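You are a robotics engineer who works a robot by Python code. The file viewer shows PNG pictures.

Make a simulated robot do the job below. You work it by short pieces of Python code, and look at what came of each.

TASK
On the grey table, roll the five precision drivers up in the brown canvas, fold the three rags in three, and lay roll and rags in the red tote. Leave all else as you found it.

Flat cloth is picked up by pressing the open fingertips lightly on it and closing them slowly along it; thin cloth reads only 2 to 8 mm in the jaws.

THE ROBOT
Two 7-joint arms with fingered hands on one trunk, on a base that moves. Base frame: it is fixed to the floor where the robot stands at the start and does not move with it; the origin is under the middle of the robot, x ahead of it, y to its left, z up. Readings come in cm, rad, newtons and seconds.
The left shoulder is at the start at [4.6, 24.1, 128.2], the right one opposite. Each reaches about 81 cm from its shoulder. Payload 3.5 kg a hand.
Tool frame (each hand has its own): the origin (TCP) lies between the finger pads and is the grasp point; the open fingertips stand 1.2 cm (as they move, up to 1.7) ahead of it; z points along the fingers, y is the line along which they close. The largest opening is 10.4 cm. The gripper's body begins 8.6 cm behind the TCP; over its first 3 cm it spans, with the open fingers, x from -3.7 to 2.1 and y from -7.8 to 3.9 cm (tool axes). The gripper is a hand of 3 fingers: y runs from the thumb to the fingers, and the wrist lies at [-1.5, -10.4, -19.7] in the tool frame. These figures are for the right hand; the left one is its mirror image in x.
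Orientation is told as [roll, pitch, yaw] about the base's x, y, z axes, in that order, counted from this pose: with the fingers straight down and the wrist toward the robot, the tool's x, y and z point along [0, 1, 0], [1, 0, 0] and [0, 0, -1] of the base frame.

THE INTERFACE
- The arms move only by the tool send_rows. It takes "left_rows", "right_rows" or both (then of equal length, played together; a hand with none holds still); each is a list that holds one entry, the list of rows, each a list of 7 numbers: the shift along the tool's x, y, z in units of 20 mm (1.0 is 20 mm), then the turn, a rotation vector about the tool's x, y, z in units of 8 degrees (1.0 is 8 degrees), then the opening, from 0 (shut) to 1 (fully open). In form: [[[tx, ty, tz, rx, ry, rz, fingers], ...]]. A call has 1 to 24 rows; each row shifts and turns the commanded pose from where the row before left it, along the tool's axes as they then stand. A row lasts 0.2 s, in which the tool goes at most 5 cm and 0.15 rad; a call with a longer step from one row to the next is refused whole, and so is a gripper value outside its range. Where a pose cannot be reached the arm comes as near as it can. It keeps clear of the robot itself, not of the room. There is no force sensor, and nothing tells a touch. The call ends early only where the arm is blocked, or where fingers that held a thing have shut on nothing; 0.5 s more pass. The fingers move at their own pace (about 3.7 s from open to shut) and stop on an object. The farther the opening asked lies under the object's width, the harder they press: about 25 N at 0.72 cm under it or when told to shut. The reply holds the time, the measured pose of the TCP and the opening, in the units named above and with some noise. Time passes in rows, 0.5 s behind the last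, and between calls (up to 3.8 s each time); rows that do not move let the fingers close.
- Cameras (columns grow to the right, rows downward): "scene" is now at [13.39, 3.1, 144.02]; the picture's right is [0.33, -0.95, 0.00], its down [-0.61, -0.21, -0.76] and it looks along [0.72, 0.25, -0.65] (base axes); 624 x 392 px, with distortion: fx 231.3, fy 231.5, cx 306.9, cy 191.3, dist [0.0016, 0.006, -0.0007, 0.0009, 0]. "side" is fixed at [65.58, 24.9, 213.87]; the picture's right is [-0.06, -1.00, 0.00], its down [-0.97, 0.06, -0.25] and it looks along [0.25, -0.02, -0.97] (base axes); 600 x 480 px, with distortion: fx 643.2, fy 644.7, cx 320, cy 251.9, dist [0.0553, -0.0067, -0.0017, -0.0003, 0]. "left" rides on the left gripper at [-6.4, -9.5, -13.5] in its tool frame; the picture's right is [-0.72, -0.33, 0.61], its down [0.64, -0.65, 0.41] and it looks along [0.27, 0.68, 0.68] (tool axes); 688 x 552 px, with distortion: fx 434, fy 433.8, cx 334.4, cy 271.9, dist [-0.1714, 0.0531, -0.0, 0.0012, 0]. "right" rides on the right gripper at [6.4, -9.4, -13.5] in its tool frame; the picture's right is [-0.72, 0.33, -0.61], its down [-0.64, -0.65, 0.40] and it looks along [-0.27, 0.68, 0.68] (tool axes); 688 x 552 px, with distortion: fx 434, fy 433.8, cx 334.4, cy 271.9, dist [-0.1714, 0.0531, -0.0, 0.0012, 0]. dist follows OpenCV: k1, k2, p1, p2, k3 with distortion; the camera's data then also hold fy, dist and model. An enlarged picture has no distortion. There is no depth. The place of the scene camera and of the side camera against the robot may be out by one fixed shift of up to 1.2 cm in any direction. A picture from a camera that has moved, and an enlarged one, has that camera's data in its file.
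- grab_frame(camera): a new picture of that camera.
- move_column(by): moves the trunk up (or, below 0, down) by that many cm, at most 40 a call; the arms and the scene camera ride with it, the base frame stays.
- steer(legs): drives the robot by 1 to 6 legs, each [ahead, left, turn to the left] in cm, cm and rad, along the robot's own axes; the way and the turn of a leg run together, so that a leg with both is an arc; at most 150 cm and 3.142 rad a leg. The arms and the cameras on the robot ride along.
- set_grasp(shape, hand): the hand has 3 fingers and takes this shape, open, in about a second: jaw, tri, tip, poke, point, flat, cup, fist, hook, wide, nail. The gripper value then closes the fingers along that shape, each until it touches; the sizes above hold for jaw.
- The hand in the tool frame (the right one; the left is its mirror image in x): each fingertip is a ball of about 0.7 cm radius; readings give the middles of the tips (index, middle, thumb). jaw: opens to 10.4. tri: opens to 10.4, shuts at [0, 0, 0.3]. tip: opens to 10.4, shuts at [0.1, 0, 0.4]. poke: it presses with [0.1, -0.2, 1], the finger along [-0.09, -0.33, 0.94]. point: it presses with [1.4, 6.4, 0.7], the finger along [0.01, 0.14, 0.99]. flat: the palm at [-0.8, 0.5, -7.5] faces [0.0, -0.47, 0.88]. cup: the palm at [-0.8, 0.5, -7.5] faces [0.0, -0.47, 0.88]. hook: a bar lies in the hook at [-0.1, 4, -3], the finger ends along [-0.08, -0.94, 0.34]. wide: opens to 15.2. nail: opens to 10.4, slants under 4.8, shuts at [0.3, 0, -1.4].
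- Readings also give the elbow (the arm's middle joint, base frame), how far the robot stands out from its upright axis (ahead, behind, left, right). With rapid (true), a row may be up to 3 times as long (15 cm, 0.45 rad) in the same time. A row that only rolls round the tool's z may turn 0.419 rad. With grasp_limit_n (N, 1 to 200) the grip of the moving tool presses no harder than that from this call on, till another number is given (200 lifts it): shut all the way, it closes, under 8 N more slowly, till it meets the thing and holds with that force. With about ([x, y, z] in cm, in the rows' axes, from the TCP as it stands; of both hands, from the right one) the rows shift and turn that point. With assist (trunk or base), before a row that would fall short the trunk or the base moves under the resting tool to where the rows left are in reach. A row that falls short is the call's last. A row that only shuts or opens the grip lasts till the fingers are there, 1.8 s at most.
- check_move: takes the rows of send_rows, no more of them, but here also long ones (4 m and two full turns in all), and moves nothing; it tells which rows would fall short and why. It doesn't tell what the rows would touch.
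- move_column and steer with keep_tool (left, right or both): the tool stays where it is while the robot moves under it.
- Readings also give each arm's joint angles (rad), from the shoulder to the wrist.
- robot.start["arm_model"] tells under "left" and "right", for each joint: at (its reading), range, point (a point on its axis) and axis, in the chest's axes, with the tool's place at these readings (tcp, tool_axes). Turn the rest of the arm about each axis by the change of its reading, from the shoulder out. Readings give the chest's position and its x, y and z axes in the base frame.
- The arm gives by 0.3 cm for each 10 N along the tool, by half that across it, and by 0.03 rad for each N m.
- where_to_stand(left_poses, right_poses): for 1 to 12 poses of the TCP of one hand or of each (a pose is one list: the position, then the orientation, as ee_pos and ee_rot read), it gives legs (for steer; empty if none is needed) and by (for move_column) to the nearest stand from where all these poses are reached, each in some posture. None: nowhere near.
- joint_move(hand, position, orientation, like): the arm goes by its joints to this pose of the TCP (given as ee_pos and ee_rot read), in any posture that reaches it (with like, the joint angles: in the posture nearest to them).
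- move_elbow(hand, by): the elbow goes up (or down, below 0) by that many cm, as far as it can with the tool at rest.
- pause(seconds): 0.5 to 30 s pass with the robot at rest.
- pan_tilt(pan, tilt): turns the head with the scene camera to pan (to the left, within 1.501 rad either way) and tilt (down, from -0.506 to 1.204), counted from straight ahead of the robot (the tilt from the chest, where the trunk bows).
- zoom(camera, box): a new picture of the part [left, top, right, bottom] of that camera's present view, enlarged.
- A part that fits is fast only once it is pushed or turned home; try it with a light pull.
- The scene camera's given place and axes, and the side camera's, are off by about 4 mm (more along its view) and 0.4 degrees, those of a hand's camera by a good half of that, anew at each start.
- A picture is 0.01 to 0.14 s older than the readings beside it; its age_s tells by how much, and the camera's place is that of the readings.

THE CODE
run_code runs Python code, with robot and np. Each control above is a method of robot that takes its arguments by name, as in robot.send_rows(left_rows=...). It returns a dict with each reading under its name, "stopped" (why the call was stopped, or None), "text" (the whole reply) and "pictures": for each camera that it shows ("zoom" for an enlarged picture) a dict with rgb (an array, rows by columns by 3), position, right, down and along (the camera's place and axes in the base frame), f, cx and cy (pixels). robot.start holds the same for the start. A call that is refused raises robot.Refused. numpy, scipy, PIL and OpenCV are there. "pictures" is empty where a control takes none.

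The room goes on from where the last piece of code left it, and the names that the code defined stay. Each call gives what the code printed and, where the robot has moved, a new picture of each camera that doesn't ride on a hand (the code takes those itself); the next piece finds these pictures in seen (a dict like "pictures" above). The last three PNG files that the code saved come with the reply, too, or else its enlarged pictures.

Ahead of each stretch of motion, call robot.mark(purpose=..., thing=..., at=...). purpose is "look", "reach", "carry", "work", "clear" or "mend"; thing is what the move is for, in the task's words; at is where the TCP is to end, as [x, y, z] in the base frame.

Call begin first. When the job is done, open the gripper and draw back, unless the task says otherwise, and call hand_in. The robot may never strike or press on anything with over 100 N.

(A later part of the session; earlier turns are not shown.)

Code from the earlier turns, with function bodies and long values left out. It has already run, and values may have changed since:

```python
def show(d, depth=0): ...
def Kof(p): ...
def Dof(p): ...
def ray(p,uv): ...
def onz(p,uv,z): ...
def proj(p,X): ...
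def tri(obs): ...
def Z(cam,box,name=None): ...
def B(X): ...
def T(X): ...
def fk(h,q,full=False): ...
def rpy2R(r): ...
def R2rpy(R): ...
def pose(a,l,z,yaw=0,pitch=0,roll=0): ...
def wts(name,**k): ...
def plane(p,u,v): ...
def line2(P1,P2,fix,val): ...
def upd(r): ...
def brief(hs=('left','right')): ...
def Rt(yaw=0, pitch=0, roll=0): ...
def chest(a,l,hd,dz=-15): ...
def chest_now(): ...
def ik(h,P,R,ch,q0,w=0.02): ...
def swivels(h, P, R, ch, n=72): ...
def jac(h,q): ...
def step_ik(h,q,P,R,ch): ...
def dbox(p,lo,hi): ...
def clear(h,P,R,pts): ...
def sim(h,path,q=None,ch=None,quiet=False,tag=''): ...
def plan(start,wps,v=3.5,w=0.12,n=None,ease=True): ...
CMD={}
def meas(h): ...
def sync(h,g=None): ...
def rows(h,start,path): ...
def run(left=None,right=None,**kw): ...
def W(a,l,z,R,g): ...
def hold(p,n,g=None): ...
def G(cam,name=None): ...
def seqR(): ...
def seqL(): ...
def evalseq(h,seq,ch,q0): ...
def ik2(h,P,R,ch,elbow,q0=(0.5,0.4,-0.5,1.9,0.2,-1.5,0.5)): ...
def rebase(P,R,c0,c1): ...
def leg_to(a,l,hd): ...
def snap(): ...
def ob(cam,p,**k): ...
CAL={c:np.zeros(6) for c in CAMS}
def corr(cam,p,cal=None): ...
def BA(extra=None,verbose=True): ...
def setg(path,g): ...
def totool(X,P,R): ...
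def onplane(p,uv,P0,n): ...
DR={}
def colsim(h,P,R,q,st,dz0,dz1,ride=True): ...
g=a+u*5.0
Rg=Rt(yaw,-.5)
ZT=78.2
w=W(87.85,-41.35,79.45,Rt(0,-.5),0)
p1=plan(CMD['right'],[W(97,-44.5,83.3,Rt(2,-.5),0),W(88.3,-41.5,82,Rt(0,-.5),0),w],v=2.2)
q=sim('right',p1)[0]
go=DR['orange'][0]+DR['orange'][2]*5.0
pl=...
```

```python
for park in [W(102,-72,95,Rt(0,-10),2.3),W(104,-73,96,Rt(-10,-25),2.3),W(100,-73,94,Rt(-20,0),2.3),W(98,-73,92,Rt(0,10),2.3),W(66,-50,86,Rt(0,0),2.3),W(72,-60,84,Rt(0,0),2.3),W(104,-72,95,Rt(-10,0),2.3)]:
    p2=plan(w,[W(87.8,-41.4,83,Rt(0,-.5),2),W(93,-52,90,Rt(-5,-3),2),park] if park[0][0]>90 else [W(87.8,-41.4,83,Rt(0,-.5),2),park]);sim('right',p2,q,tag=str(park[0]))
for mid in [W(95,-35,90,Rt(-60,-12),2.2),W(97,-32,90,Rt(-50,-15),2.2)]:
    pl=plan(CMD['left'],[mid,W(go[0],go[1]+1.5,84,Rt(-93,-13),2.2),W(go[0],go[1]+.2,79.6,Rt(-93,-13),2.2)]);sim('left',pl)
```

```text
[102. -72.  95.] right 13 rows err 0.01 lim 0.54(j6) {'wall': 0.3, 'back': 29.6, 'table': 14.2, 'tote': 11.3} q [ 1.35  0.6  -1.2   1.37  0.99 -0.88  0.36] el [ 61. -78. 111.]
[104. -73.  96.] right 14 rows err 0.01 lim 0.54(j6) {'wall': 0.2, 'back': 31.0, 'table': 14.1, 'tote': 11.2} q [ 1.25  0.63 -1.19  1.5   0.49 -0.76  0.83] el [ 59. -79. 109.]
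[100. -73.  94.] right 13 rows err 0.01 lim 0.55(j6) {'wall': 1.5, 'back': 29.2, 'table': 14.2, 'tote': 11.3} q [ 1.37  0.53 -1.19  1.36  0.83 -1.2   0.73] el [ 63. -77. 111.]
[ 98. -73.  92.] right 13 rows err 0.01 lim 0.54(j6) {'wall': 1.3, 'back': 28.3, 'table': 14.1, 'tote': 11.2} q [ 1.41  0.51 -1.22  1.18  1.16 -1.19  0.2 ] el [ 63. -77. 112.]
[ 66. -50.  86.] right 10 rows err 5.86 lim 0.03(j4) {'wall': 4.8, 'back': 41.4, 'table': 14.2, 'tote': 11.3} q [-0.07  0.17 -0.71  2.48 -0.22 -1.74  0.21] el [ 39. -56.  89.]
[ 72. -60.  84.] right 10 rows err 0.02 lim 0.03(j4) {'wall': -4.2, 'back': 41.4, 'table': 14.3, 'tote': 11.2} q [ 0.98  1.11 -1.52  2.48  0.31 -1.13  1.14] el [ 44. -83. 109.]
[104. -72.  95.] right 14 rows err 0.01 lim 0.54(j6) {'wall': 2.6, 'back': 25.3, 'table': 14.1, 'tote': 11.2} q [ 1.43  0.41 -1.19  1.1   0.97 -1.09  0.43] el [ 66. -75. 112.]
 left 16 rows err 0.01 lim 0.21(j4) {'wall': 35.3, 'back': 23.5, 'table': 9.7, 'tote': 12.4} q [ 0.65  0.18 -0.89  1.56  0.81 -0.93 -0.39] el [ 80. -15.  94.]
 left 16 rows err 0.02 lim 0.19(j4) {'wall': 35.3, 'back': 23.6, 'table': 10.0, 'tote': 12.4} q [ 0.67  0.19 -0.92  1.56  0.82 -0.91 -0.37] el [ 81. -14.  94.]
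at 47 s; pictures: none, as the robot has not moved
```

```python
r=run(right=p1);brief(['right'])
if not r['stopped']:
    robot.mark(purpose='clear',thing='red precision driver',at=B([88,-41.4,84]).tolist())
    r=run(right=hold(w,1,1.9))
    r=run(right=plan(CMD['right'],[W(87.85,-41.4,81.5,Rt(0,-.5),1.9),W(89,-43,84.5,Rt(0,-1),1.9)],v=2))
    r=upd(robot.move_elbow(hand='right',by=-6));brief(['right'])
    for park in [W(98,-71,93,Rt(-10,-5),2.3),W(102,-72,95,Rt(-10,-5),2.3)]:
        sim('right',plan(CMD['right'],[W(93,-54,91,Rt(-5,-3),2),park]))
    zd=Z('side',[210,230,330,340],'b.png')
```

```text
right at [ 87.86 -41.32  79.6 ] err [0.01 0.03 0.15] rot [ 0.2 -0.1  0.1] w 0.81
right T [ 87.86 -41.32  79.6 ] rpy [ 0.2 -0.6  0.1] w 0.81 elbow [ 64. -67. 100.] q [1.018, 0.216, -1.546, 1.808, 0.279, -1.34, 1.21] tips [[0.59, 1.07, 0.42], [-1.15, 1.09, 0.41], [0.08, -1.44, 0.3]]
t 49.6 base [ 47.85 -30.1 ] -24.3 chest [ 52.13 -31.83 119.46] bow 7.8 out [56.0, 24.0, 55.0, 33.0] stopped None
right at [ 87.84 -41.35  79.53] err [-0.01 -0.    0.08] rot [ 0.1 -0.1  0.1] w 1.81
right at [ 89.05 -43.05  84.54] err [ 0.05 -0.05  0.04] rot [0.1 0.  0.1] w 1.96
right T [ 88.97 -42.96  84.52] rpy [ 0.1 -0.9  0.1] w 1.96 elbow [ 61. -66.  97.] q [0.841, 0.188, -1.204, 1.892, 0.236, -1.503, 0.894] tips [[0.63, 1.64, 0.37], [-1.07, 1.69, 0.46], [0.04, -1.83, 0.3]]
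t 53.2 base [ 47.85 -30.1 ] -24.3 chest [ 52.17 -31.83 119.38] bow 7.9 out [56.0, 24.0, 55.0, 33.0] stopped None
 right 11 rows err 0.00 lim 0.48(j6) {'wall': 2.5, 'back': 32.5, 'table': 14.0, 'tote': 11.2} q [ 1.07  0.53 -0.83  1.57  0.66 -1.23  0.49] el [ 59. -76. 105.]
 right 12 rows err 0.01 lim 0.48(j6) {'wall': 4.0, 'back': 28.5, 'table': 13.9, 'tote': 11.2} q [ 1.18  0.43 -0.83  1.34  0.69 -1.21  0.39] el [ 63. -75. 107.]
at 53 s; pictures: scene, side, b.png
```

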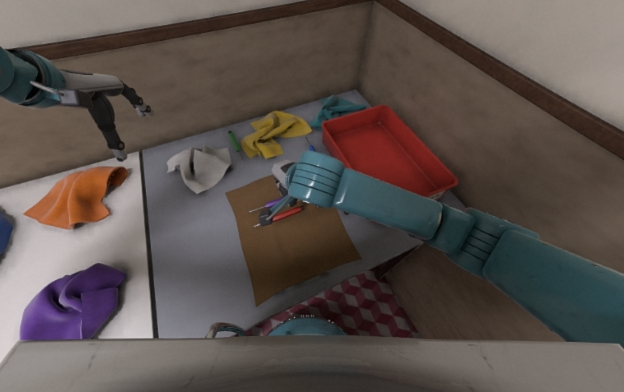

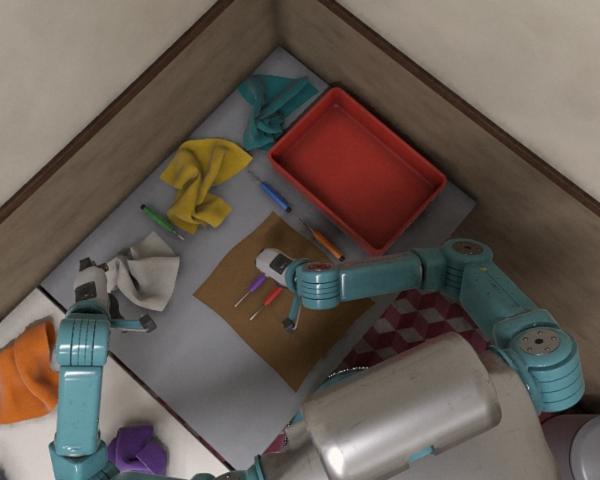

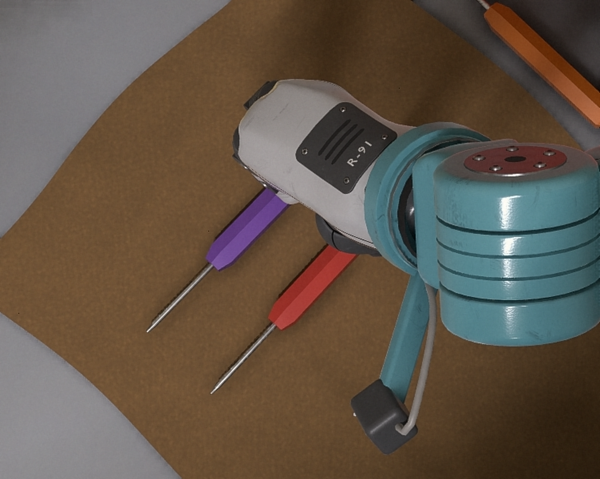

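```python
TOTE=[np.array([75.2,-82.8,ZT]),np.array([107.5,-60.0,85.2])]
pr_=plan(CMD['right'],[W(94,-54,90,Rt(-6,-3),2.3),W(103,-70,93,Rt(-14,-5),2.3)]);sim('right',pr_)
pl=setg(plan(CMD['left'],[W(96,-34,91,Rt(-55,-12),2.1),W(go[0],go[1]+1.0,82.5,Rt(-93,-13),2.1)],n=18),2.1);sim('left',pl)
robot.mark(purpose='reach',thing='orange precision driver',at=B([go[0],go[1],79.3]).tolist())
r=run(left=pl,right=pr_);brief()
zl_=Z('left',[200,200,560,500],'a.png');zd=Z('side',[230,200,380,330],'b.png')
```

```text
right 11 rows err 0.01 lim 0.50(j6) {'wall': 5.5, 'back': 27.5, 'table': 13.9, 'tote': 11.7} q [ 1.16  0.37 -0.87  1.32  0.59 -1.2   0.51] el [ 64. -73. 106.]
 left 18 rows err 0.00 lim 0.20(j4) {'wall': 36.1, 'back': 23.3, 'table': 9.7, 'tote': 14.7} q [ 0.69  0.22 -0.89  1.66  0.81 -0.99 -0.31] el [ 81. -14.  95.]
left at [ 86.44 -54.91  82.56] err [0.05 0.01 0.06] rot [-0.  -0.2 -0.1] w 2.0
right at [102.99 -69.98  93.  ] err [-0.01  0.02 -0.  ] rot [-0.1  0.2 -0.2] w 2.29
left T [ 86.44 -54.91  82.56] rpy [  0.2 -13.  -93.1] w 2.0 elbow [ 81. -14.  95.] q [0.693, 0.222, -0.899, 1.662, 0.815, -0.988, -0.305] tips [[-0.57, 1.63, 0.4], [1.11, 1.89, 0.45], [0.06, -1.79, 0.29]]
right T [102.99 -69.98  93.  ] rpy [ -0.1  -4.8 -14.2] w 2.29 elbow [ 64. -73. 105.] q [1.148, 0.351, -0.838, 1.318, 0.564, -1.22, 0.497] tips [[0.64, 1.76, 0.37], [-1.05, 1.96, 0.42], [-0.02, -1.85, 0.27]]
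t 57.2 base [ 47.85 -30.1 ] -24.3 chest [ 52.17 -31.85 119.38] bow 7.9 out [73.0, 24.0, 35.0, 40.0] stopped None
at 57 s; pictures: scene, side, a.png, b.png
```

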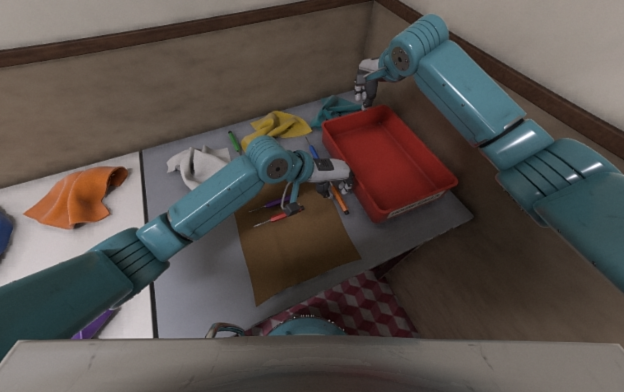

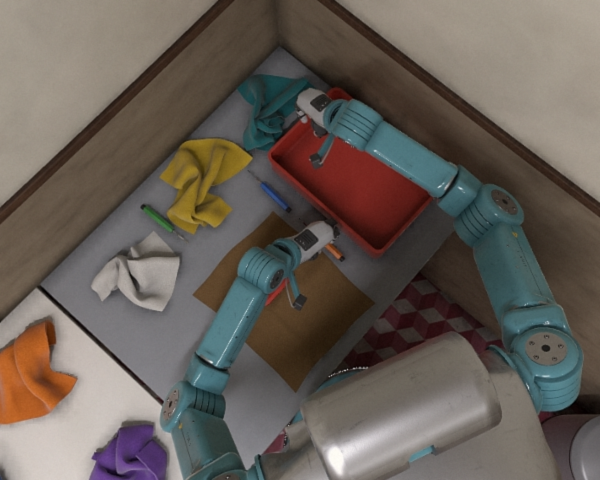

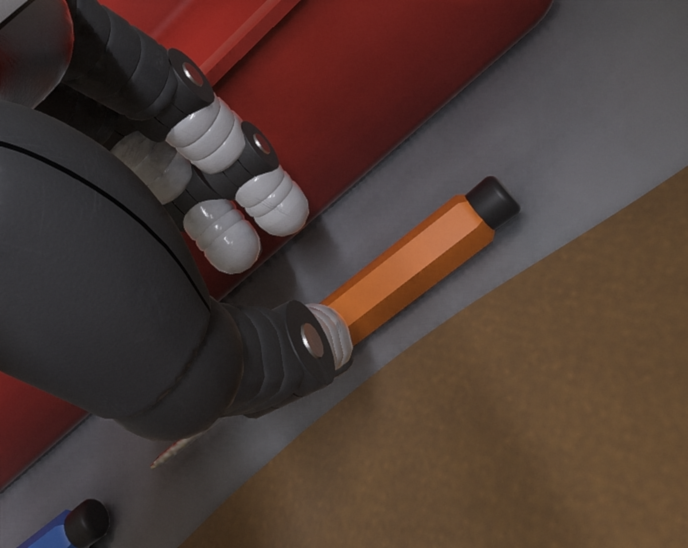

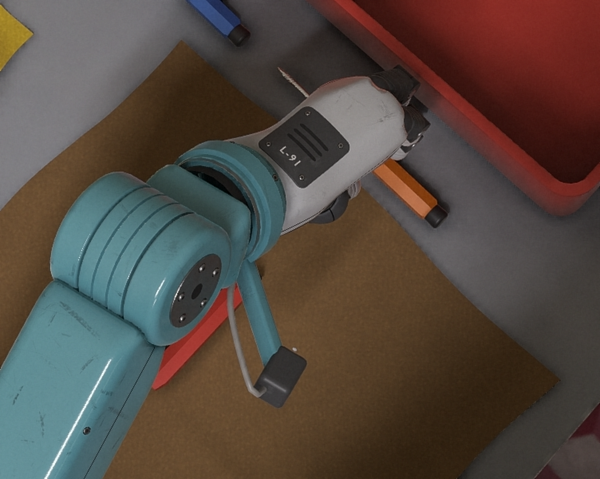

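```python
ob('left',zl_,ot=(152,467));ob('side',zd,ot=(278,67),cBR=(182,41),cFR=(560,380))
zt,XF=BA(extra=lambda cal,zt,X:[(zt-78.2)/.1],verbose=False);print(zt,CAL)
cl=corr('left',zl_);cd=corr('side',zd)
a=T(onz(cl,(505,193),ZT+.66));b=T(onz(cl,(152,467),ZT+.66));print(a,b,T(onz(cd,(441,219),ZT+.66)),T(onz(cl,(400,350),ZT+.15)))
u=(b-a)/np.linalg.norm(b-a);go=a+u*4.9;yaw=np.degrees(np.arctan2(u[1],u[0]))-90;print(go,yaw)
p=plan(CMD['left'],[W(go[0],go[1]+.25,80.8,Rt(yaw,-13),2.1),W(go[0],go[1]+.2,79.6,Rt(yaw,-13),2.1)],v=1.2)
p+=plan(p[-1],[W(go[0],go[1]+.72,79.22,Rt(yaw,-2),2.1)],w=.06)
r=run(left=p);brief(['left'])
zl_=Z('left',[200,200,560,500],'a.png')
```

```text
78.24389505623286 {'side': array([ 0.01,  0.01, -0.18,  0.1 , -0.13, -0.04]), 'scene': array([-0.16,  0.38,  0.62,  0.14, -0.02, -0.35]), 'left': array([-0.12, -0.01,  0.09,  0.01, -0.14,  0.02]), 'right': array([-0.1 , -0.08,  0.14,  0.09,  0.18,  0.06]), 'w': array([-0.69,  0.1 , -0.48])}
[ 81.52 -55.89  78.86] [ 94.97 -56.49  78.86] [ 81.61 -55.82  78.86] [ 86.21 -54.54  78.35]
[ 86.42 -56.11  78.86] -92.52853753803586
left at [ 86.42 -55.4   79.31] err [-0.   -0.01  0.09] rot [-0.2  0.1 -0.1] w 2.04
left T [ 86.42 -55.4   79.31] rpy [ -0.1  -2.2 -92.6] w 2.04 elbow [ 82. -17.  96.] q [0.763, 0.122, -0.962, 1.499, 0.745, -1.101, -0.255] tips [[-0.57, 1.63, 0.4], [1.13, 1.68, 0.45], [0.06, -1.79, 0.29]]
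t 59.7 base [ 47.85 -30.1 ] -24.3 chest [ 52.17 -31.83 119.38] bow 7.9 out [73.0, 24.0, 32.0, 40.0] stopped None
at 60 s; pictures: scene, side, a.png
```

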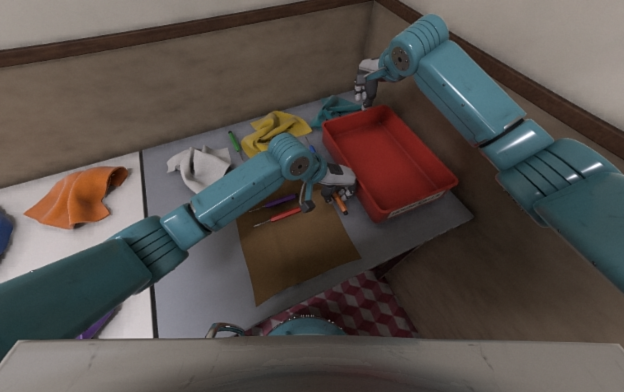

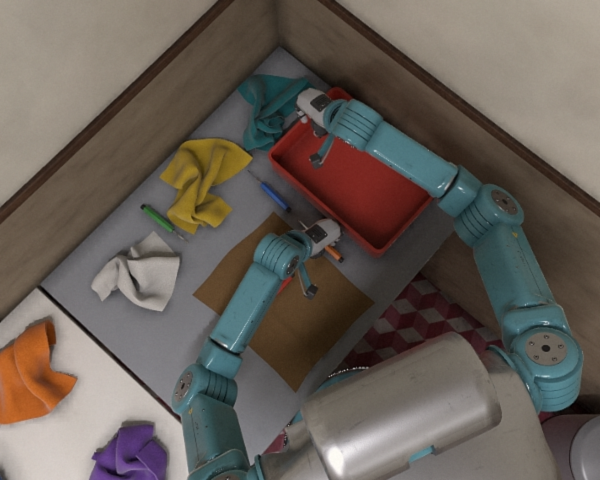

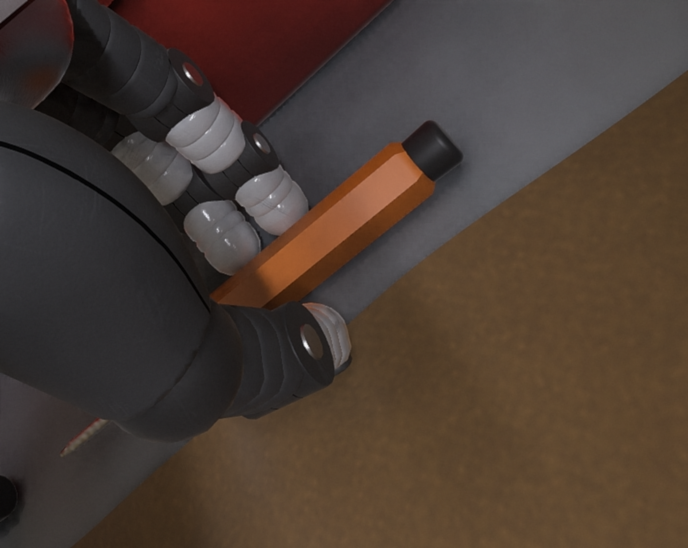

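```python
w=W(go[0],go[1]+.72,79.24,Rt(yaw,0),0)
r=run(left=[w]+hold(w,4),grasp_limit_n=8);brief(['left'])
robot.mark(purpose='carry',thing='orange precision driver',at=B([89.6,-41.3,80.8]).tolist())
p=plan(CMD['left'],[W(go[0],go[1]+1.2,81.3,Rt(yaw,-2),0)],v=.9,ease=False)
p+=plan(p[-1],[W(87.5,-51,83.3,Rt(-70,-2),0),W(89.6,-41.3,83,Rt(0,0),0)],v=2.5)
sim('left',p);r=run(left=p);brief(['left'])
zl_=Z('left',[200,200,600,520],'a.png');zd=Z('side',[210,220,330,340],'b.png');zr=G('right','c.png')
```

```text
left at [ 86.42 -55.35  79.41] err [0.01 0.04 0.17] rot [-0.2 -0.2  0. ] w 0.48
left T [ 86.42 -55.35  79.41] rpy [  0.2  -0.2 -92.5] w 0.48 elbow [ 82. -18.  96.] q [0.78, 0.108, -0.972, 1.489, 0.731, -1.14, -0.237] tips [[-0.72, 0.98, 0.47], [1.12, 1.09, 0.36], [-0.01, -1.37, 0.43]]
t 61.0 base [ 47.85 -30.1 ] -24.3 chest [ 52.17 -31.83 119.38] bow 7.9 out [73.0, 24.0, 32.0, 40.0] stopped None
 left 18 rows err 0.02 lim 0.13(j6) {'wall': 32.8, 'back': 32.6, 'table': 6.3, 'tote': 11.6} q [ 0.4   0.04 -0.79  1.98 -0.41 -1.87  1.05] el [ 72. -16.  90.]
left at [ 89.62 -41.3   83.  ] err [0.02 0.   0.  ] rot [-0.2 -0.1 -0.1] w 0.41
left T [ 89.62 -41.3   83.  ] rpy [-0.2 -0.1 -0.1] w 0.41 elbow [ 74. -15.  91.] q [0.429, 0.072, -0.827, 1.981, -0.365, -1.885, 1.091] tips [[-0.59, 1.07, 0.61], [1.12, 1.09, 0.36], [-0.01, -1.37, 0.43]]
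t 65.1 base [ 47.85 -30.1 ] -24.3 chest [ 52.17 -31.83 119.44] bow 7.9 out [73.0, 24.0, 31.0, 40.0] stopped None
at 65 s; pictures: scene, side, a.png, b.png, c.png
```

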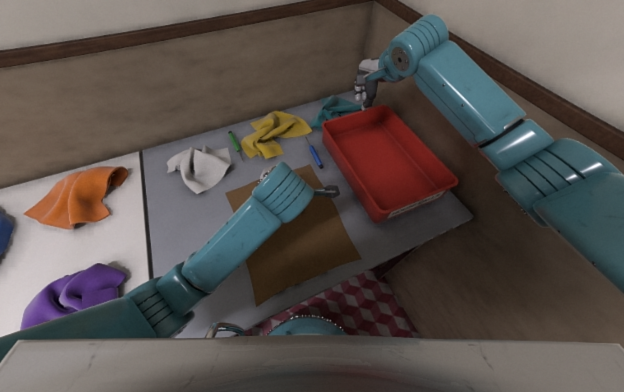

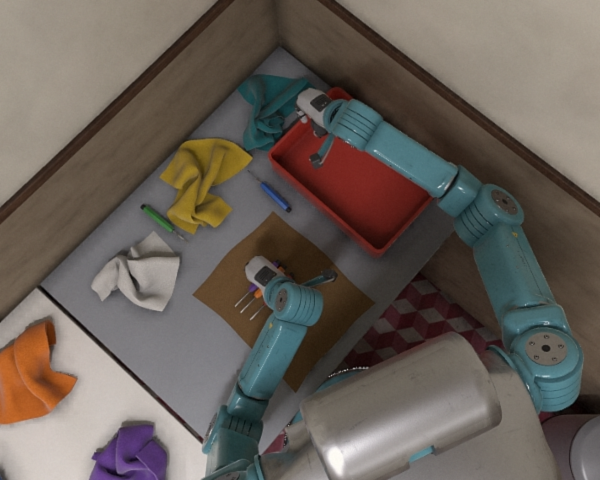

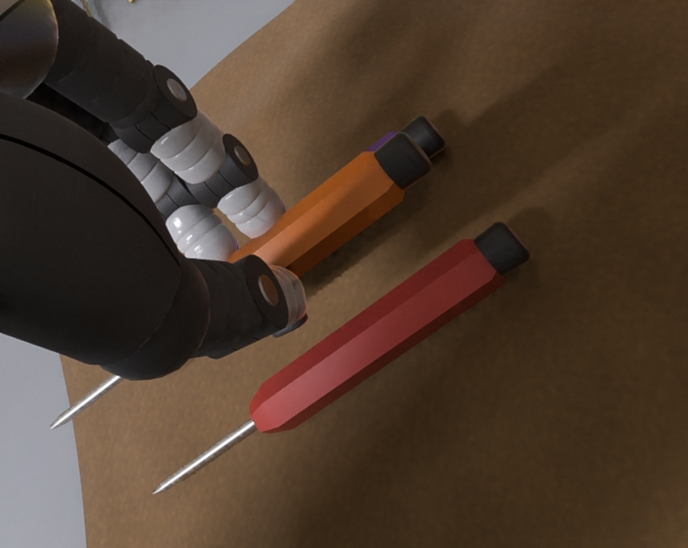

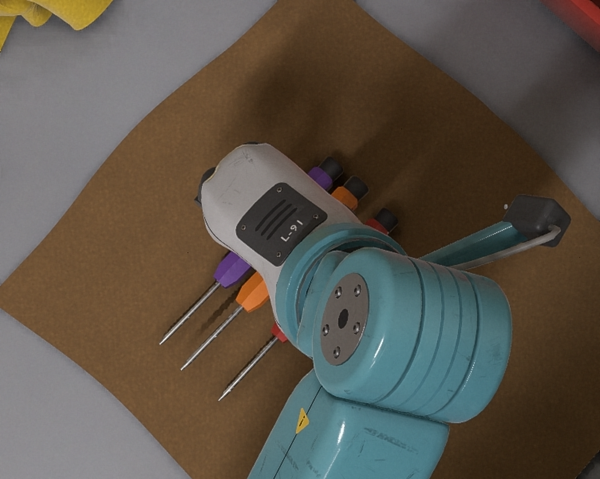

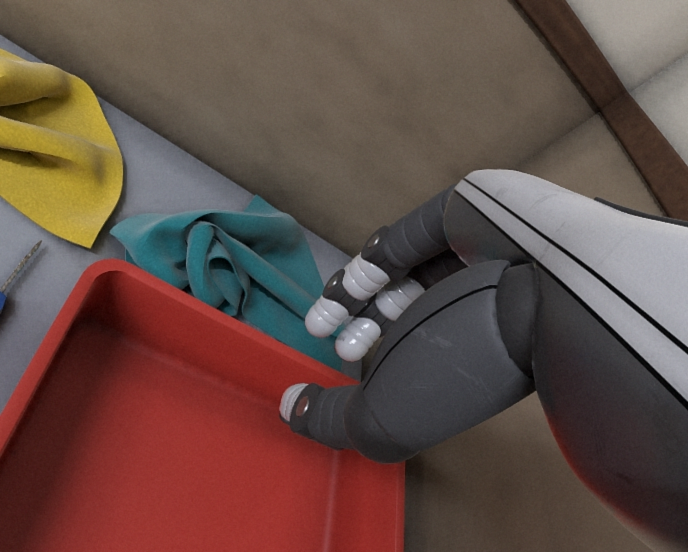

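```python
cd=corr('side',zd);cl=corr('left',zl_);zz=ZT+.82
pu=T(onz(cd,(335,163),zz)),T(onz(cd,(160,344),zz));re=T(onz(cd,(391,215),zz)),T(onz(cd,(219,400),zz));print(pu,re)
oc=T(tri([(cd,(360,183)),(cl,(420,152))])[0]);ot=T(tri([(cd,(181,370)),(cl,(51,428))])[0]);print(oc,ot)
mid=(pu[0][0]+re[0][0])*.5*.65+(pu[1][0]+re[1][0])*.5*.35;oa=oc[0]*.65+ot[0]*.35
ta=89.6+mid-oa;print(mid,oa,ta)
w=W(ta,-41.3,80.7,Rt(0,0),0)
r=run(left=plan(CMD['left'],[w],v=1.2))
robot.mark(purpose='clear',thing='orange precision driver',at=B([ta,-41.3,83]).tolist())
r=run(left=hold(w,1,1.8))
gb=DR['blue'][0]+DR['blue'][2]*4.9+[.1,-.15,0]
robot.mark(purpose='reach',thing='blue precision driver',at=B([gb[0],gb[1],79.3]).tolist())
p=plan(CMD['left'],[W(ta+.3,-41.5,83,Rt(-2,-1),2.1),W(97,-49,85,Rt(-55,-8),2.1),W(gb[0],gb[1]+1.0,82.5,Rt(-93.5,-13),2.1)],v=3)
sim('left',p);r=run(left=p);brief(['left'])
zl_=Z('left',[200,200,560,500],'a.png');zd=Z('side',[210,160,370,330],'b.png')
```

```text
(array([ 91.77, -46.4 ,  79.02]), array([ 92.08, -33.01,  79.02])) (array([ 87.6 , -46.27,  79.02]), array([ 87.71, -32.9 ,  79.02]))
[ 89.47 -46.09  81.86] [ 89.56 -32.59  82.46]
89.75830977816238 89.49724913876048 89.8610606394019
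left at [ 89.92 -41.33  80.68] err [ 0.06 -0.03 -0.02] rot [-0.1 -0.1 -0.3] w 0.41
left at [ 89.92 -41.34  80.73] err [ 0.05 -0.04  0.03] rot [-0.2 -0.1 -0.3] w 1.81
 left 16 rows err 0.02 lim 0.16(j6) {'wall': 35.0, 'back': 16.2, 'table': 6.5, 'tote': 14.0} q [ 1.04  0.12 -0.84  0.89  1.34 -0.92 -0.91] el [ 87. -20. 102.]
left at [102.47 -55.68  82.64] err [0.02 0.01 0.14] rot [-0.2  0.1 -0.1] w 2.0
left T [102.47 -55.68  82.64] rpy [ -0.1 -13.2 -93.5] w 2.0 elbow [ 87. -20. 102.] q [1.04, 0.117, -0.827, 0.897, 1.333, -0.929, -0.915] tips [[-0.5, 1.84, 0.41], [1.14, 1.65, 0.43], [-0.03, -1.77, 0.34]]
t 71.2 base [ 47.85 -30.1 ] -24.3 chest [ 52.16 -31.83 119.41] bow 7.9 out [73.0, 24.0, 33.0, 40.0] stopped None
at 71 s; pictures: scene, side, a.png, b.png
```

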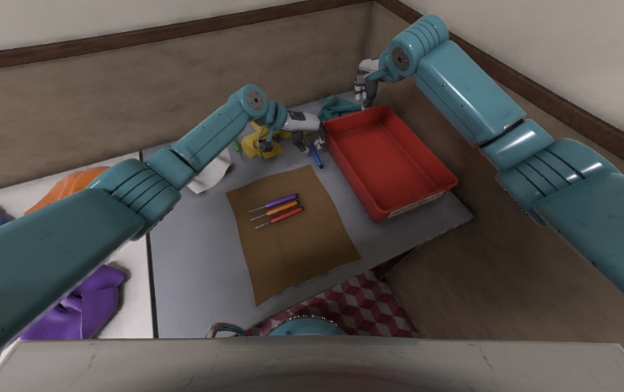

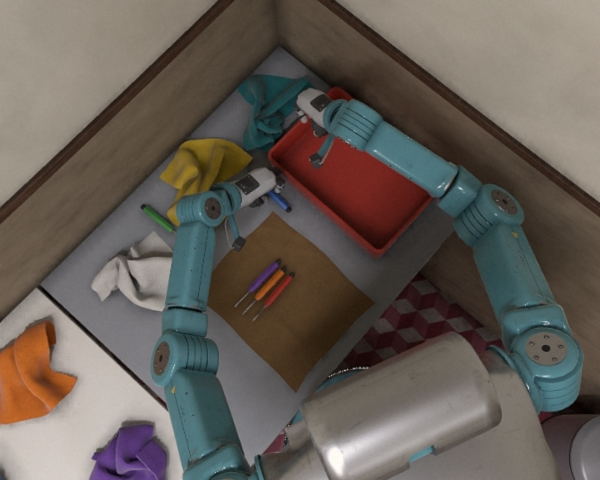

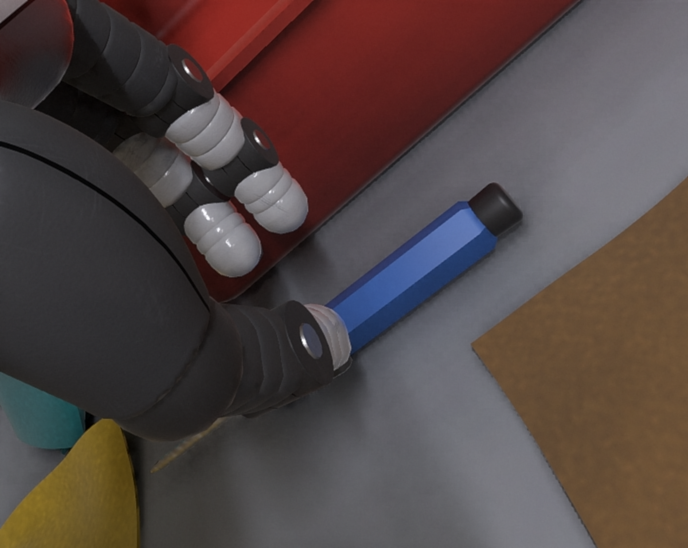

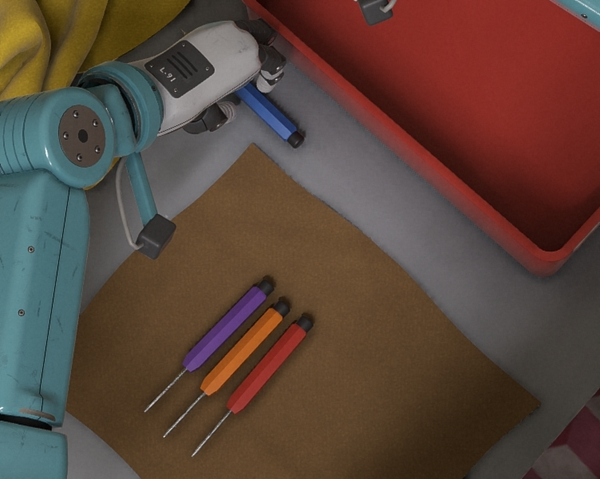

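```python
cl=corr('left',zl_);cd=corr('side',zd)
ROW=[[T(onz(cd,uv,ZT+.82)) for uv in x] for x in [[(271,281),(145,411)],[(286,301),(164,437)],[(310,317),(193,457)]]];print(np.array(ROW))
a=T(onz(cl,(510,200),ZT+.66));b=T(onz(cl,(152,471),ZT+.66));print(a,b,T(onz(cd,(300,143),ZT+.66)))
u=(b-a)/np.linalg.norm(b-a);go=a+u*4.9;yaw=np.degrees(np.arctan2(u[1],u[0]))-90;print(go,yaw)
p=plan(CMD['left'],[W(go[0],go[1]+.25,80.8,Rt(yaw,-13),2.1),W(go[0],go[1]+.2,79.55,Rt(yaw,-13),2.1)],v=1.2)
p+=plan(p[-1],[W(go[0],go[1]+.72,79.18,Rt(yaw,-1),2.1)],w=.06)
r=run(left=p);brief(['left'])
zl_=Z('left',[200,200,560,500],'a.png')
```

```text
[[[ 91.77 -46.7   79.02]
  [ 92.09 -33.07  79.02]]

 [[ 89.86 -46.3   79.02]
  [ 89.69 -32.58  79.02]]

 [[ 87.66 -46.58  79.02]
  [ 87.05 -32.91  79.02]]]
[ 97.55 -56.46  78.86] [111.   -57.24  78.86] [ 97.55 -56.37  78.86]
[102.44 -56.74  78.86] -93.3312735757668
left at [102.45 -56.02  79.29] err [ 0.02 -0.    0.11] rot [-0.1  0.1 -0.1] w 2.18
left T [102.45 -56.02  79.29] rpy [ -0.1  -1.1 -93.4] w 2.18 elbow [ 87. -25. 105.] q [1.171, -0.03, -0.976, 0.586, 1.304, -0.942, -0.901] tips [[-0.5, 1.84, 0.41], [1.12, 1.82, 0.43], [-0.03, -1.77, 0.34]]
t 73.7 base [ 47.85 -30.1 ] -24.3 chest [ 52.19 -31.84 119.39] bow 7.9 out [73.0, 24.0, 30.0, 40.0] stopped None
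at 74 s; pictures: scene, side, a.png
```

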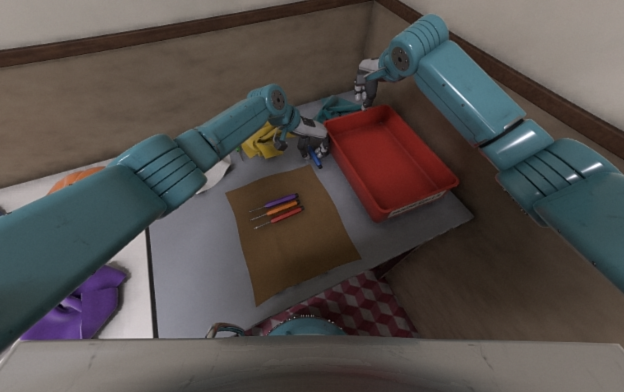

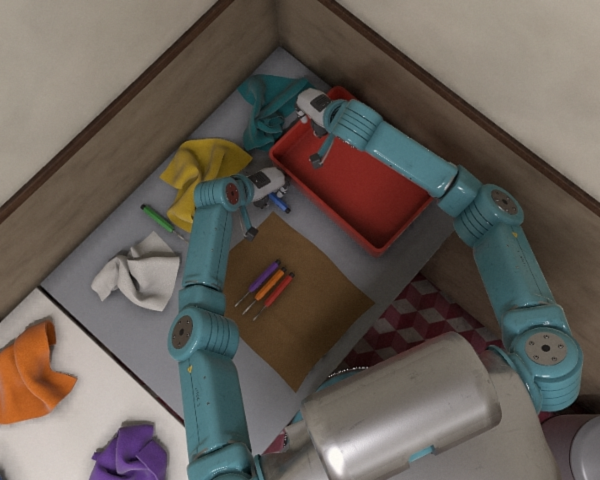

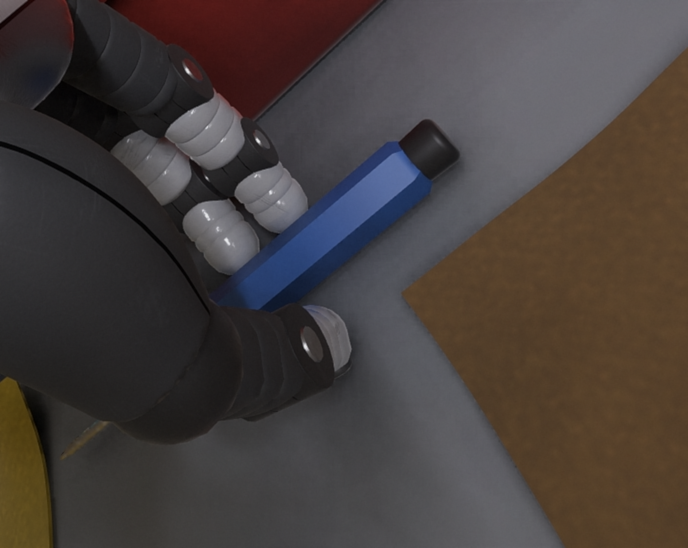

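```python
w=W(go[0],go[1]+.72,79.2,Rt(yaw,0),0)
r=run(left=[w]+hold(w,4),grasp_limit_n=8);brief(['left'])
robot.mark(purpose='carry',thing='blue precision driver',at=B([90.95,-41.5,80.75]).tolist())
p=plan(CMD['left'],[W(go[0]-.2,go[1]+1.2,81.3,Rt(yaw,-2),0)],v=.9,ease=False)
p+=plan(p[-1],[W(98.5,-51,83.3,Rt(-65,-3),0),W(91.2,-41.7,83,Rt(-3,0),0),W(90.95,-41.5,80.8,Rt(0,0),0)],v=2.5)
sim('left',p);r=run(left=p);brief(['left'])
zl_=Z('left',[200,200,600,520],'a.png');zd=Z('side',[210,220,330,340],'b.png')
```

```text
left at [102.45 -56.    79.35] err [0.01 0.02 0.15] rot [-0.2 -0.3 -0.1] w 0.93
left T [102.45 -56.    79.35] rpy [  0.3  -0.2 -93.4] w 0.93 elbow [ 87. -25. 105.] q [1.176, -0.035, -0.984, 0.585, 1.29, -0.948, -0.887] tips [[-0.59, 1.16, 0.37], [1.14, 1.05, 0.35], [-0.03, -1.25, 0.39]]
t 74.8 base [ 47.85 -30.1 ] -24.3 chest [ 52.16 -31.83 119.39] bow 7.9 out [73.0, 24.0, 30.0, 40.0] stopped None
 left 19 rows err 0.01 lim 0.13(j6) {'wall': 32.1, 'back': 16.5, 'table': 8.7, 'tote': 11.0} q [ 0.59  0.21 -1.    1.9  -0.15 -1.85  1.34] el [ 79. -13.  93.]
left at [ 90.96 -41.47  80.86] err [0.01 0.03 0.06] rot [-0.2 -0.   0.1] w 0.85
left T [ 90.96 -41.47  80.86] rpy [-0.2  0.   0.1] w 0.85 elbow [ 80. -13.  94.] q [0.628, 0.236, -1.042, 1.902, -0.105, -1.859, 1.386] tips [[-0.48, 1.05, 0.38], [1.14, 1.05, 0.35], [0.06, -1.33, 0.27]]
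t 79.0 base [ 47.85 -30.1 ] -24.3 chest [ 52.16 -31.83 119.45] bow 7.9 out [73.0, 24.0, 35.0, 40.0] stopped None
at 79 s; pictures: scene, side, a.png, b.png
```

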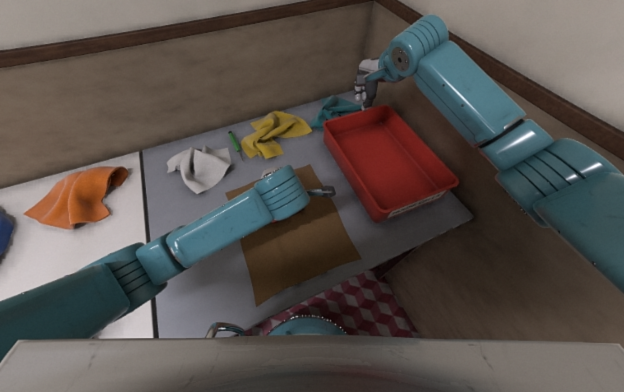

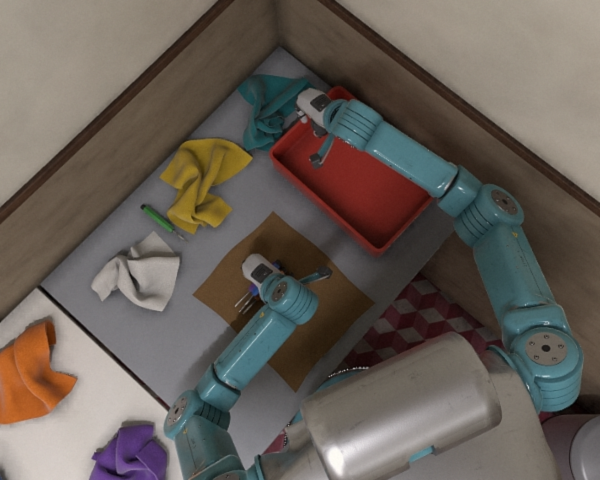

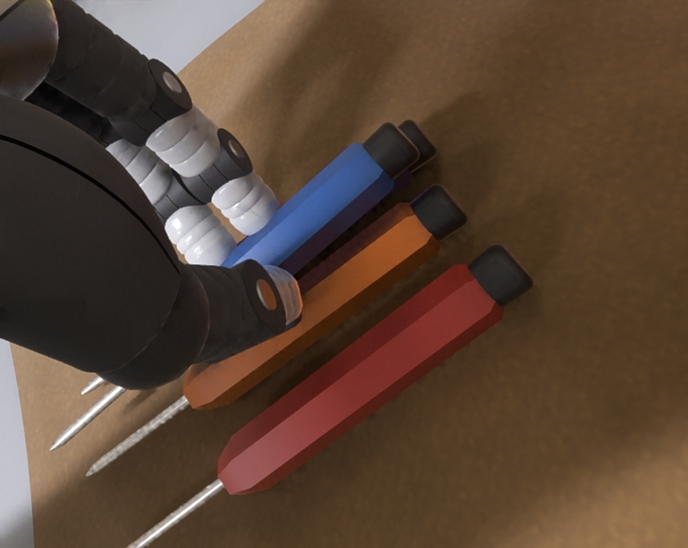

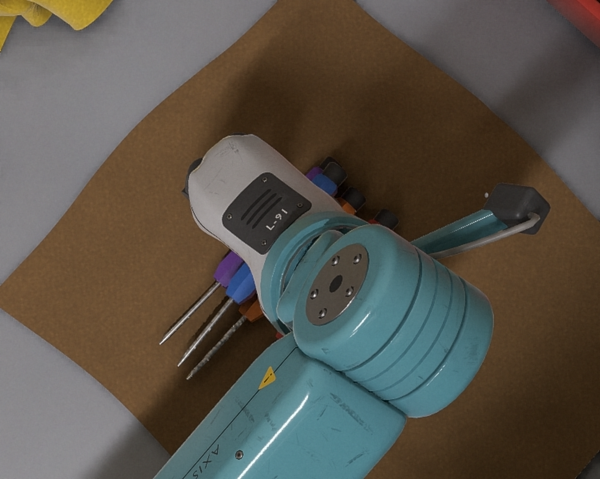

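```python
robot.mark(purpose='clear',thing='blue precision driver',at=B([91,-41.5,83]).tolist())
w=W(90.95,-41.5,80.7,Rt(0,0),0)
r=run(left=[w]+hold(w,1,1.8))
robot.mark(purpose='reach',thing='green precision driver',at=B([118,-35.9,79.35]).tolist())
p=plan(CMD['left'],[W(91.5,-41.3,83.5,Rt(-2,-1),2.1),W(104,-37,88,Rt(-48,-5,7),2.1),W(117.3,-35.6,83,Rt(-87.3,-5,14),2.1)],v=3)
q,e,o,_=sim('left',p);sim('left',plan(p[-1],[W(118,-35.9,79.35,Rt(-87.3,-1,14),2.1)]),q)
r=run(left=p);brief(['left'])
zl_=Z('left',[200,200,600,520],'a.png');zd=Z('side',[210,220,330,340],'b.png')
```

```text
left at [ 90.95 -41.46  80.77] err [-0.    0.04  0.07] rot [-0.2 -0.1 -0.1] w 1.66
 left 15 rows err 0.02 lim 0.11(j6) {'wall': 34.9, 'back': 7.3, 'table': 9.6, 'tote': 14.0} q [ 1.1   0.54 -0.94  0.95  1.49 -0.87 -1.11] el [ 91.  -8. 105.]
 left 3 rows err 0.00 lim 0.69(j4) {'wall': 52.2, 'back': 6.6, 'table': 10.3, 'tote': 29.6} q [ 1.13  0.42 -0.96  0.73  1.48 -0.86 -1.22] el [ 91. -12. 105.]
left at [117.32 -35.65  83.09] err [ 0.02 -0.05  0.09] rot [-0.3  0.2 -0.2] w 1.89
left T [117.32 -35.65  83.09] rpy [ 13.8  -5.3 -87.5] w 1.89 elbow [ 91.  -8. 105.] q [1.103, 0.534, -0.92, 0.942, 1.491, -0.881, -1.119] tips [[-0.58, 1.68, 0.41], [1.12, 1.64, 0.38], [0.02, -1.78, 0.32]]
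t 83.8 base [ 47.85 -30.1 ] -24.3 chest [ 52.16 -31.83 119.43] bow 7.9 out [73.0, 24.0, 45.0, 40.0] stopped None
at 84 s; pictures: scene, side, a.png, b.png
```

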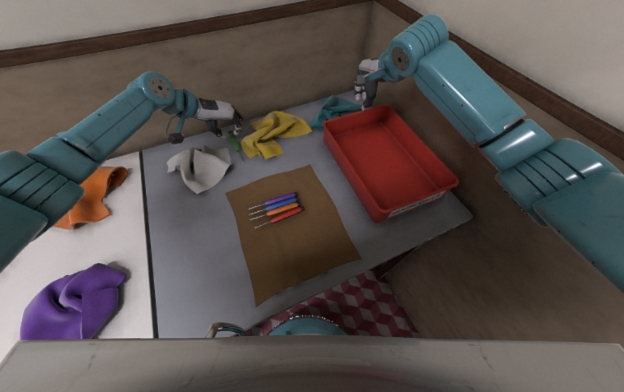

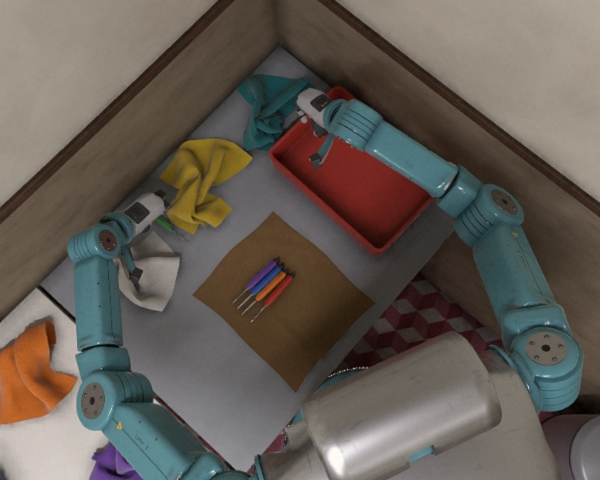

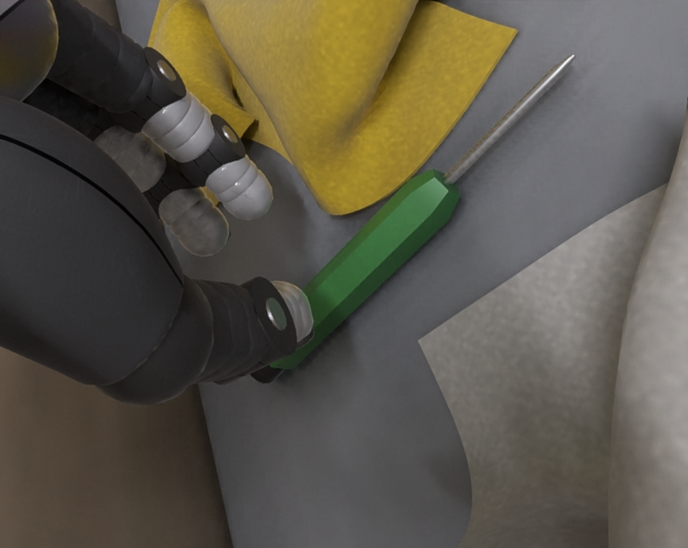

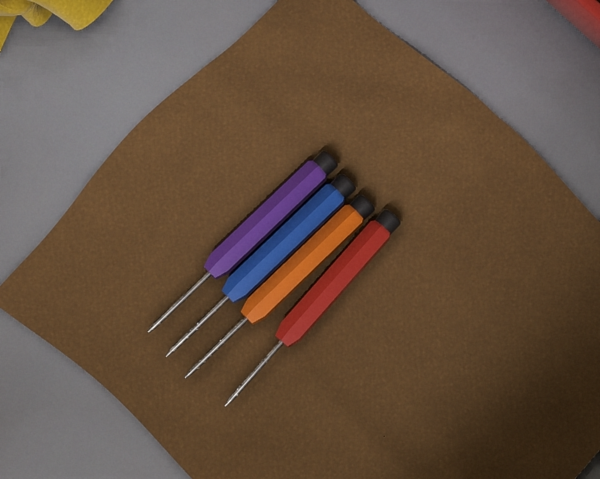

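```python
cl=corr('left',zl_);cd=corr('side',zd)
ROW=[[T(onz(cd,uv,ZT+.82)) for uv in x] for x in [[(332,153),(148,332)],[(348,176),(166,357)],[(369,198),(185,377)],[(393,214),(225,406)]]];print(np.array(ROW).reshape(4,6))
b=T(onz(cl,(574,56),ZT+.66));n=T(onz(cl,(444,181),ZT+.66));a=T(onz(cl,(262,376),ZT+.66));print(a,n,b)
u=(b-a)/np.linalg.norm(b-a);go=b-u*8.9;yaw=np.degrees(np.arctan2(-u[1],-u[0]))-90;print(go,yaw)
Rg=Rt(yaw,-1,14)
p=plan(CMD['left'],[W(go[0]-.1,go[1]+.1,80.8,Rt(yaw,-4,14),2.2),W(go[0]-.1,go[1]+.05,79.3,Rg,2.2)],v=1.2)
r=run(left=p);brief(['left'])
zl_=Z('left',[200,200,560,500],'a.png')
```

```text
[[ 92.27 -46.7   79.02  92.99 -33.05  79.02]
 [ 90.77 -46.33  79.02  91.36 -32.71  79.02]
 [ 89.11 -46.18  79.02  89.88 -32.6   79.02]
 [ 87.55 -46.38  79.02  87.26 -32.87  79.02]]
[122.45 -35.57  78.86] [113.56 -36.39  78.86] [109.   -36.53  78.86]
[117.88 -35.9   78.86] -85.93951992474254
left at [117.78 -35.88  79.37] err [-0.   -0.03  0.07] rot [-0.1  0.  -0.3] w 2.0
left T [117.78 -35.88  79.37] rpy [ 14.   -1.1 -86.2] w 2.0 elbow [ 90. -11. 105.] q [1.114, 0.438, -0.948, 0.775, 1.44, -0.848, -1.161] tips [[-0.64, 1.79, 0.38], [1.12, 1.64, 0.38], [0.07, -1.92, 0.35]]
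t 85.3 base [ 47.85 -30.1 ] -24.3 chest [ 52.16 -31.83 119.43] bow 7.9 out [73.0, 24.0, 42.0, 40.0] stopped None
at 85 s; pictures: scene, side, a.png
```

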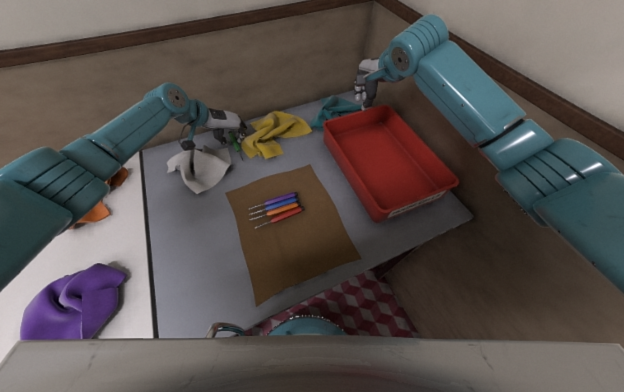

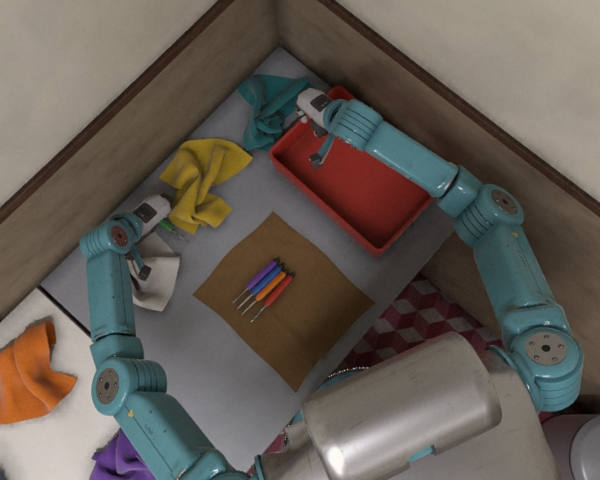

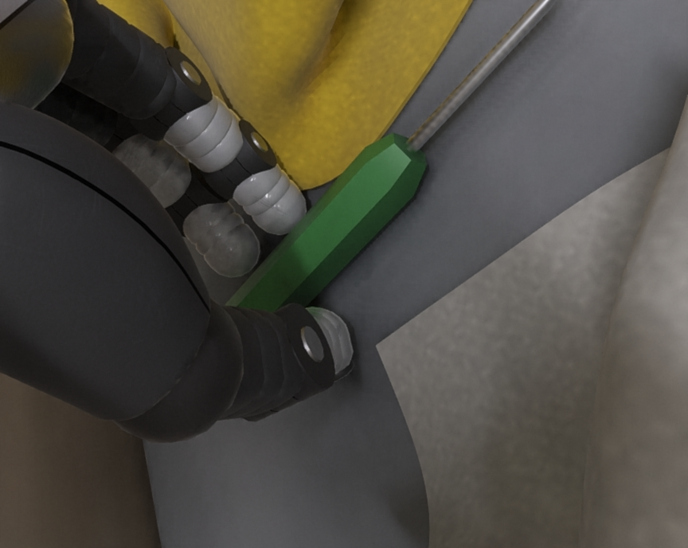

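```python
w=W(go[0]-.1,go[1]+.05,79.28,Rg,0)
r=run(left=[w]+hold(w,4),grasp_limit_n=8);brief(['left'])
robot.mark(purpose='carry',thing='green precision driver',at=B([90.35,-41,80.9]).tolist())
p=plan(CMD['left'],[W(go[0]-.3,go[1]+.1,81.8,Rg,0)],v=.9,ease=False)
p+=plan(p[-1],[W(112,-37,86.5,Rt(-68,-3,14),0),W(98,-40,86,Rt(-25,-3,14),0),W(90.7,-41,83.2,Rt(-4,0,14),0),W(90.35,-41,80.95,Rt(-2.7,0,14),0)],v=2.8)
sim('left',p);r=run(left=p);brief(['left'])
zl_=Z('left',[200,200,600,520],'a.png');zd=Z('side',[210,220,330,340],'b.png')
```

```text
left at [117.8  -35.89  79.35] err [ 0.02 -0.04  0.07] rot [-0.1 -0.1 -0.1] w 0.93
left T [117.8  -35.89  79.35] rpy [ 14.1  -1.1 -86.1] w 0.93 elbow [ 91. -11. 105.] q [1.114, 0.438, -0.946, 0.771, 1.442, -0.848, -1.162] tips [[-0.6, 1.17, 0.32], [1.14, 0.96, 0.37], [0.07, -1.32, 0.33]]
t 87.0 base [ 47.85 -30.1 ] -24.3 chest [ 52.14 -31.83 119.44] bow 7.9 out [73.0, 24.0, 42.0, 40.0] stopped None
 left 18 rows err 0.02 lim 0.03(j6) {'wall': 32.6, 'back': 7.1, 'table': 7.2, 'tote': 10.2} q [ 0.47 -0.02 -0.85  1.77 -0.48 -1.93  0.93] el [ 73. -18.  91.]
left at [ 90.37 -41.01  80.92] err [ 0.02 -0.01 -0.03] rot [-0.1  0.  -0. ] w 0.93
left T [ 90.37 -41.01  80.92] rpy [13.9  0.  -2.7] w 0.93 elbow [ 88. -17. 102.] q [1.077, 0.23, -1.52, 1.773, 0.363, -1.972, 1.682] tips [[-0.6, 1.17, 0.32], [1.14, 0.96, 0.37], [-0.09, -1.35, 0.34]]
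t 91.1 base [ 47.85 -30.1 ] -24.3 chest [ 52.18 -31.85 119.36] bow 7.9 out [73.0, 24.0, 33.0, 40.0] stopped None
at 91 s; pictures: scene, side, a.png, b.png
```

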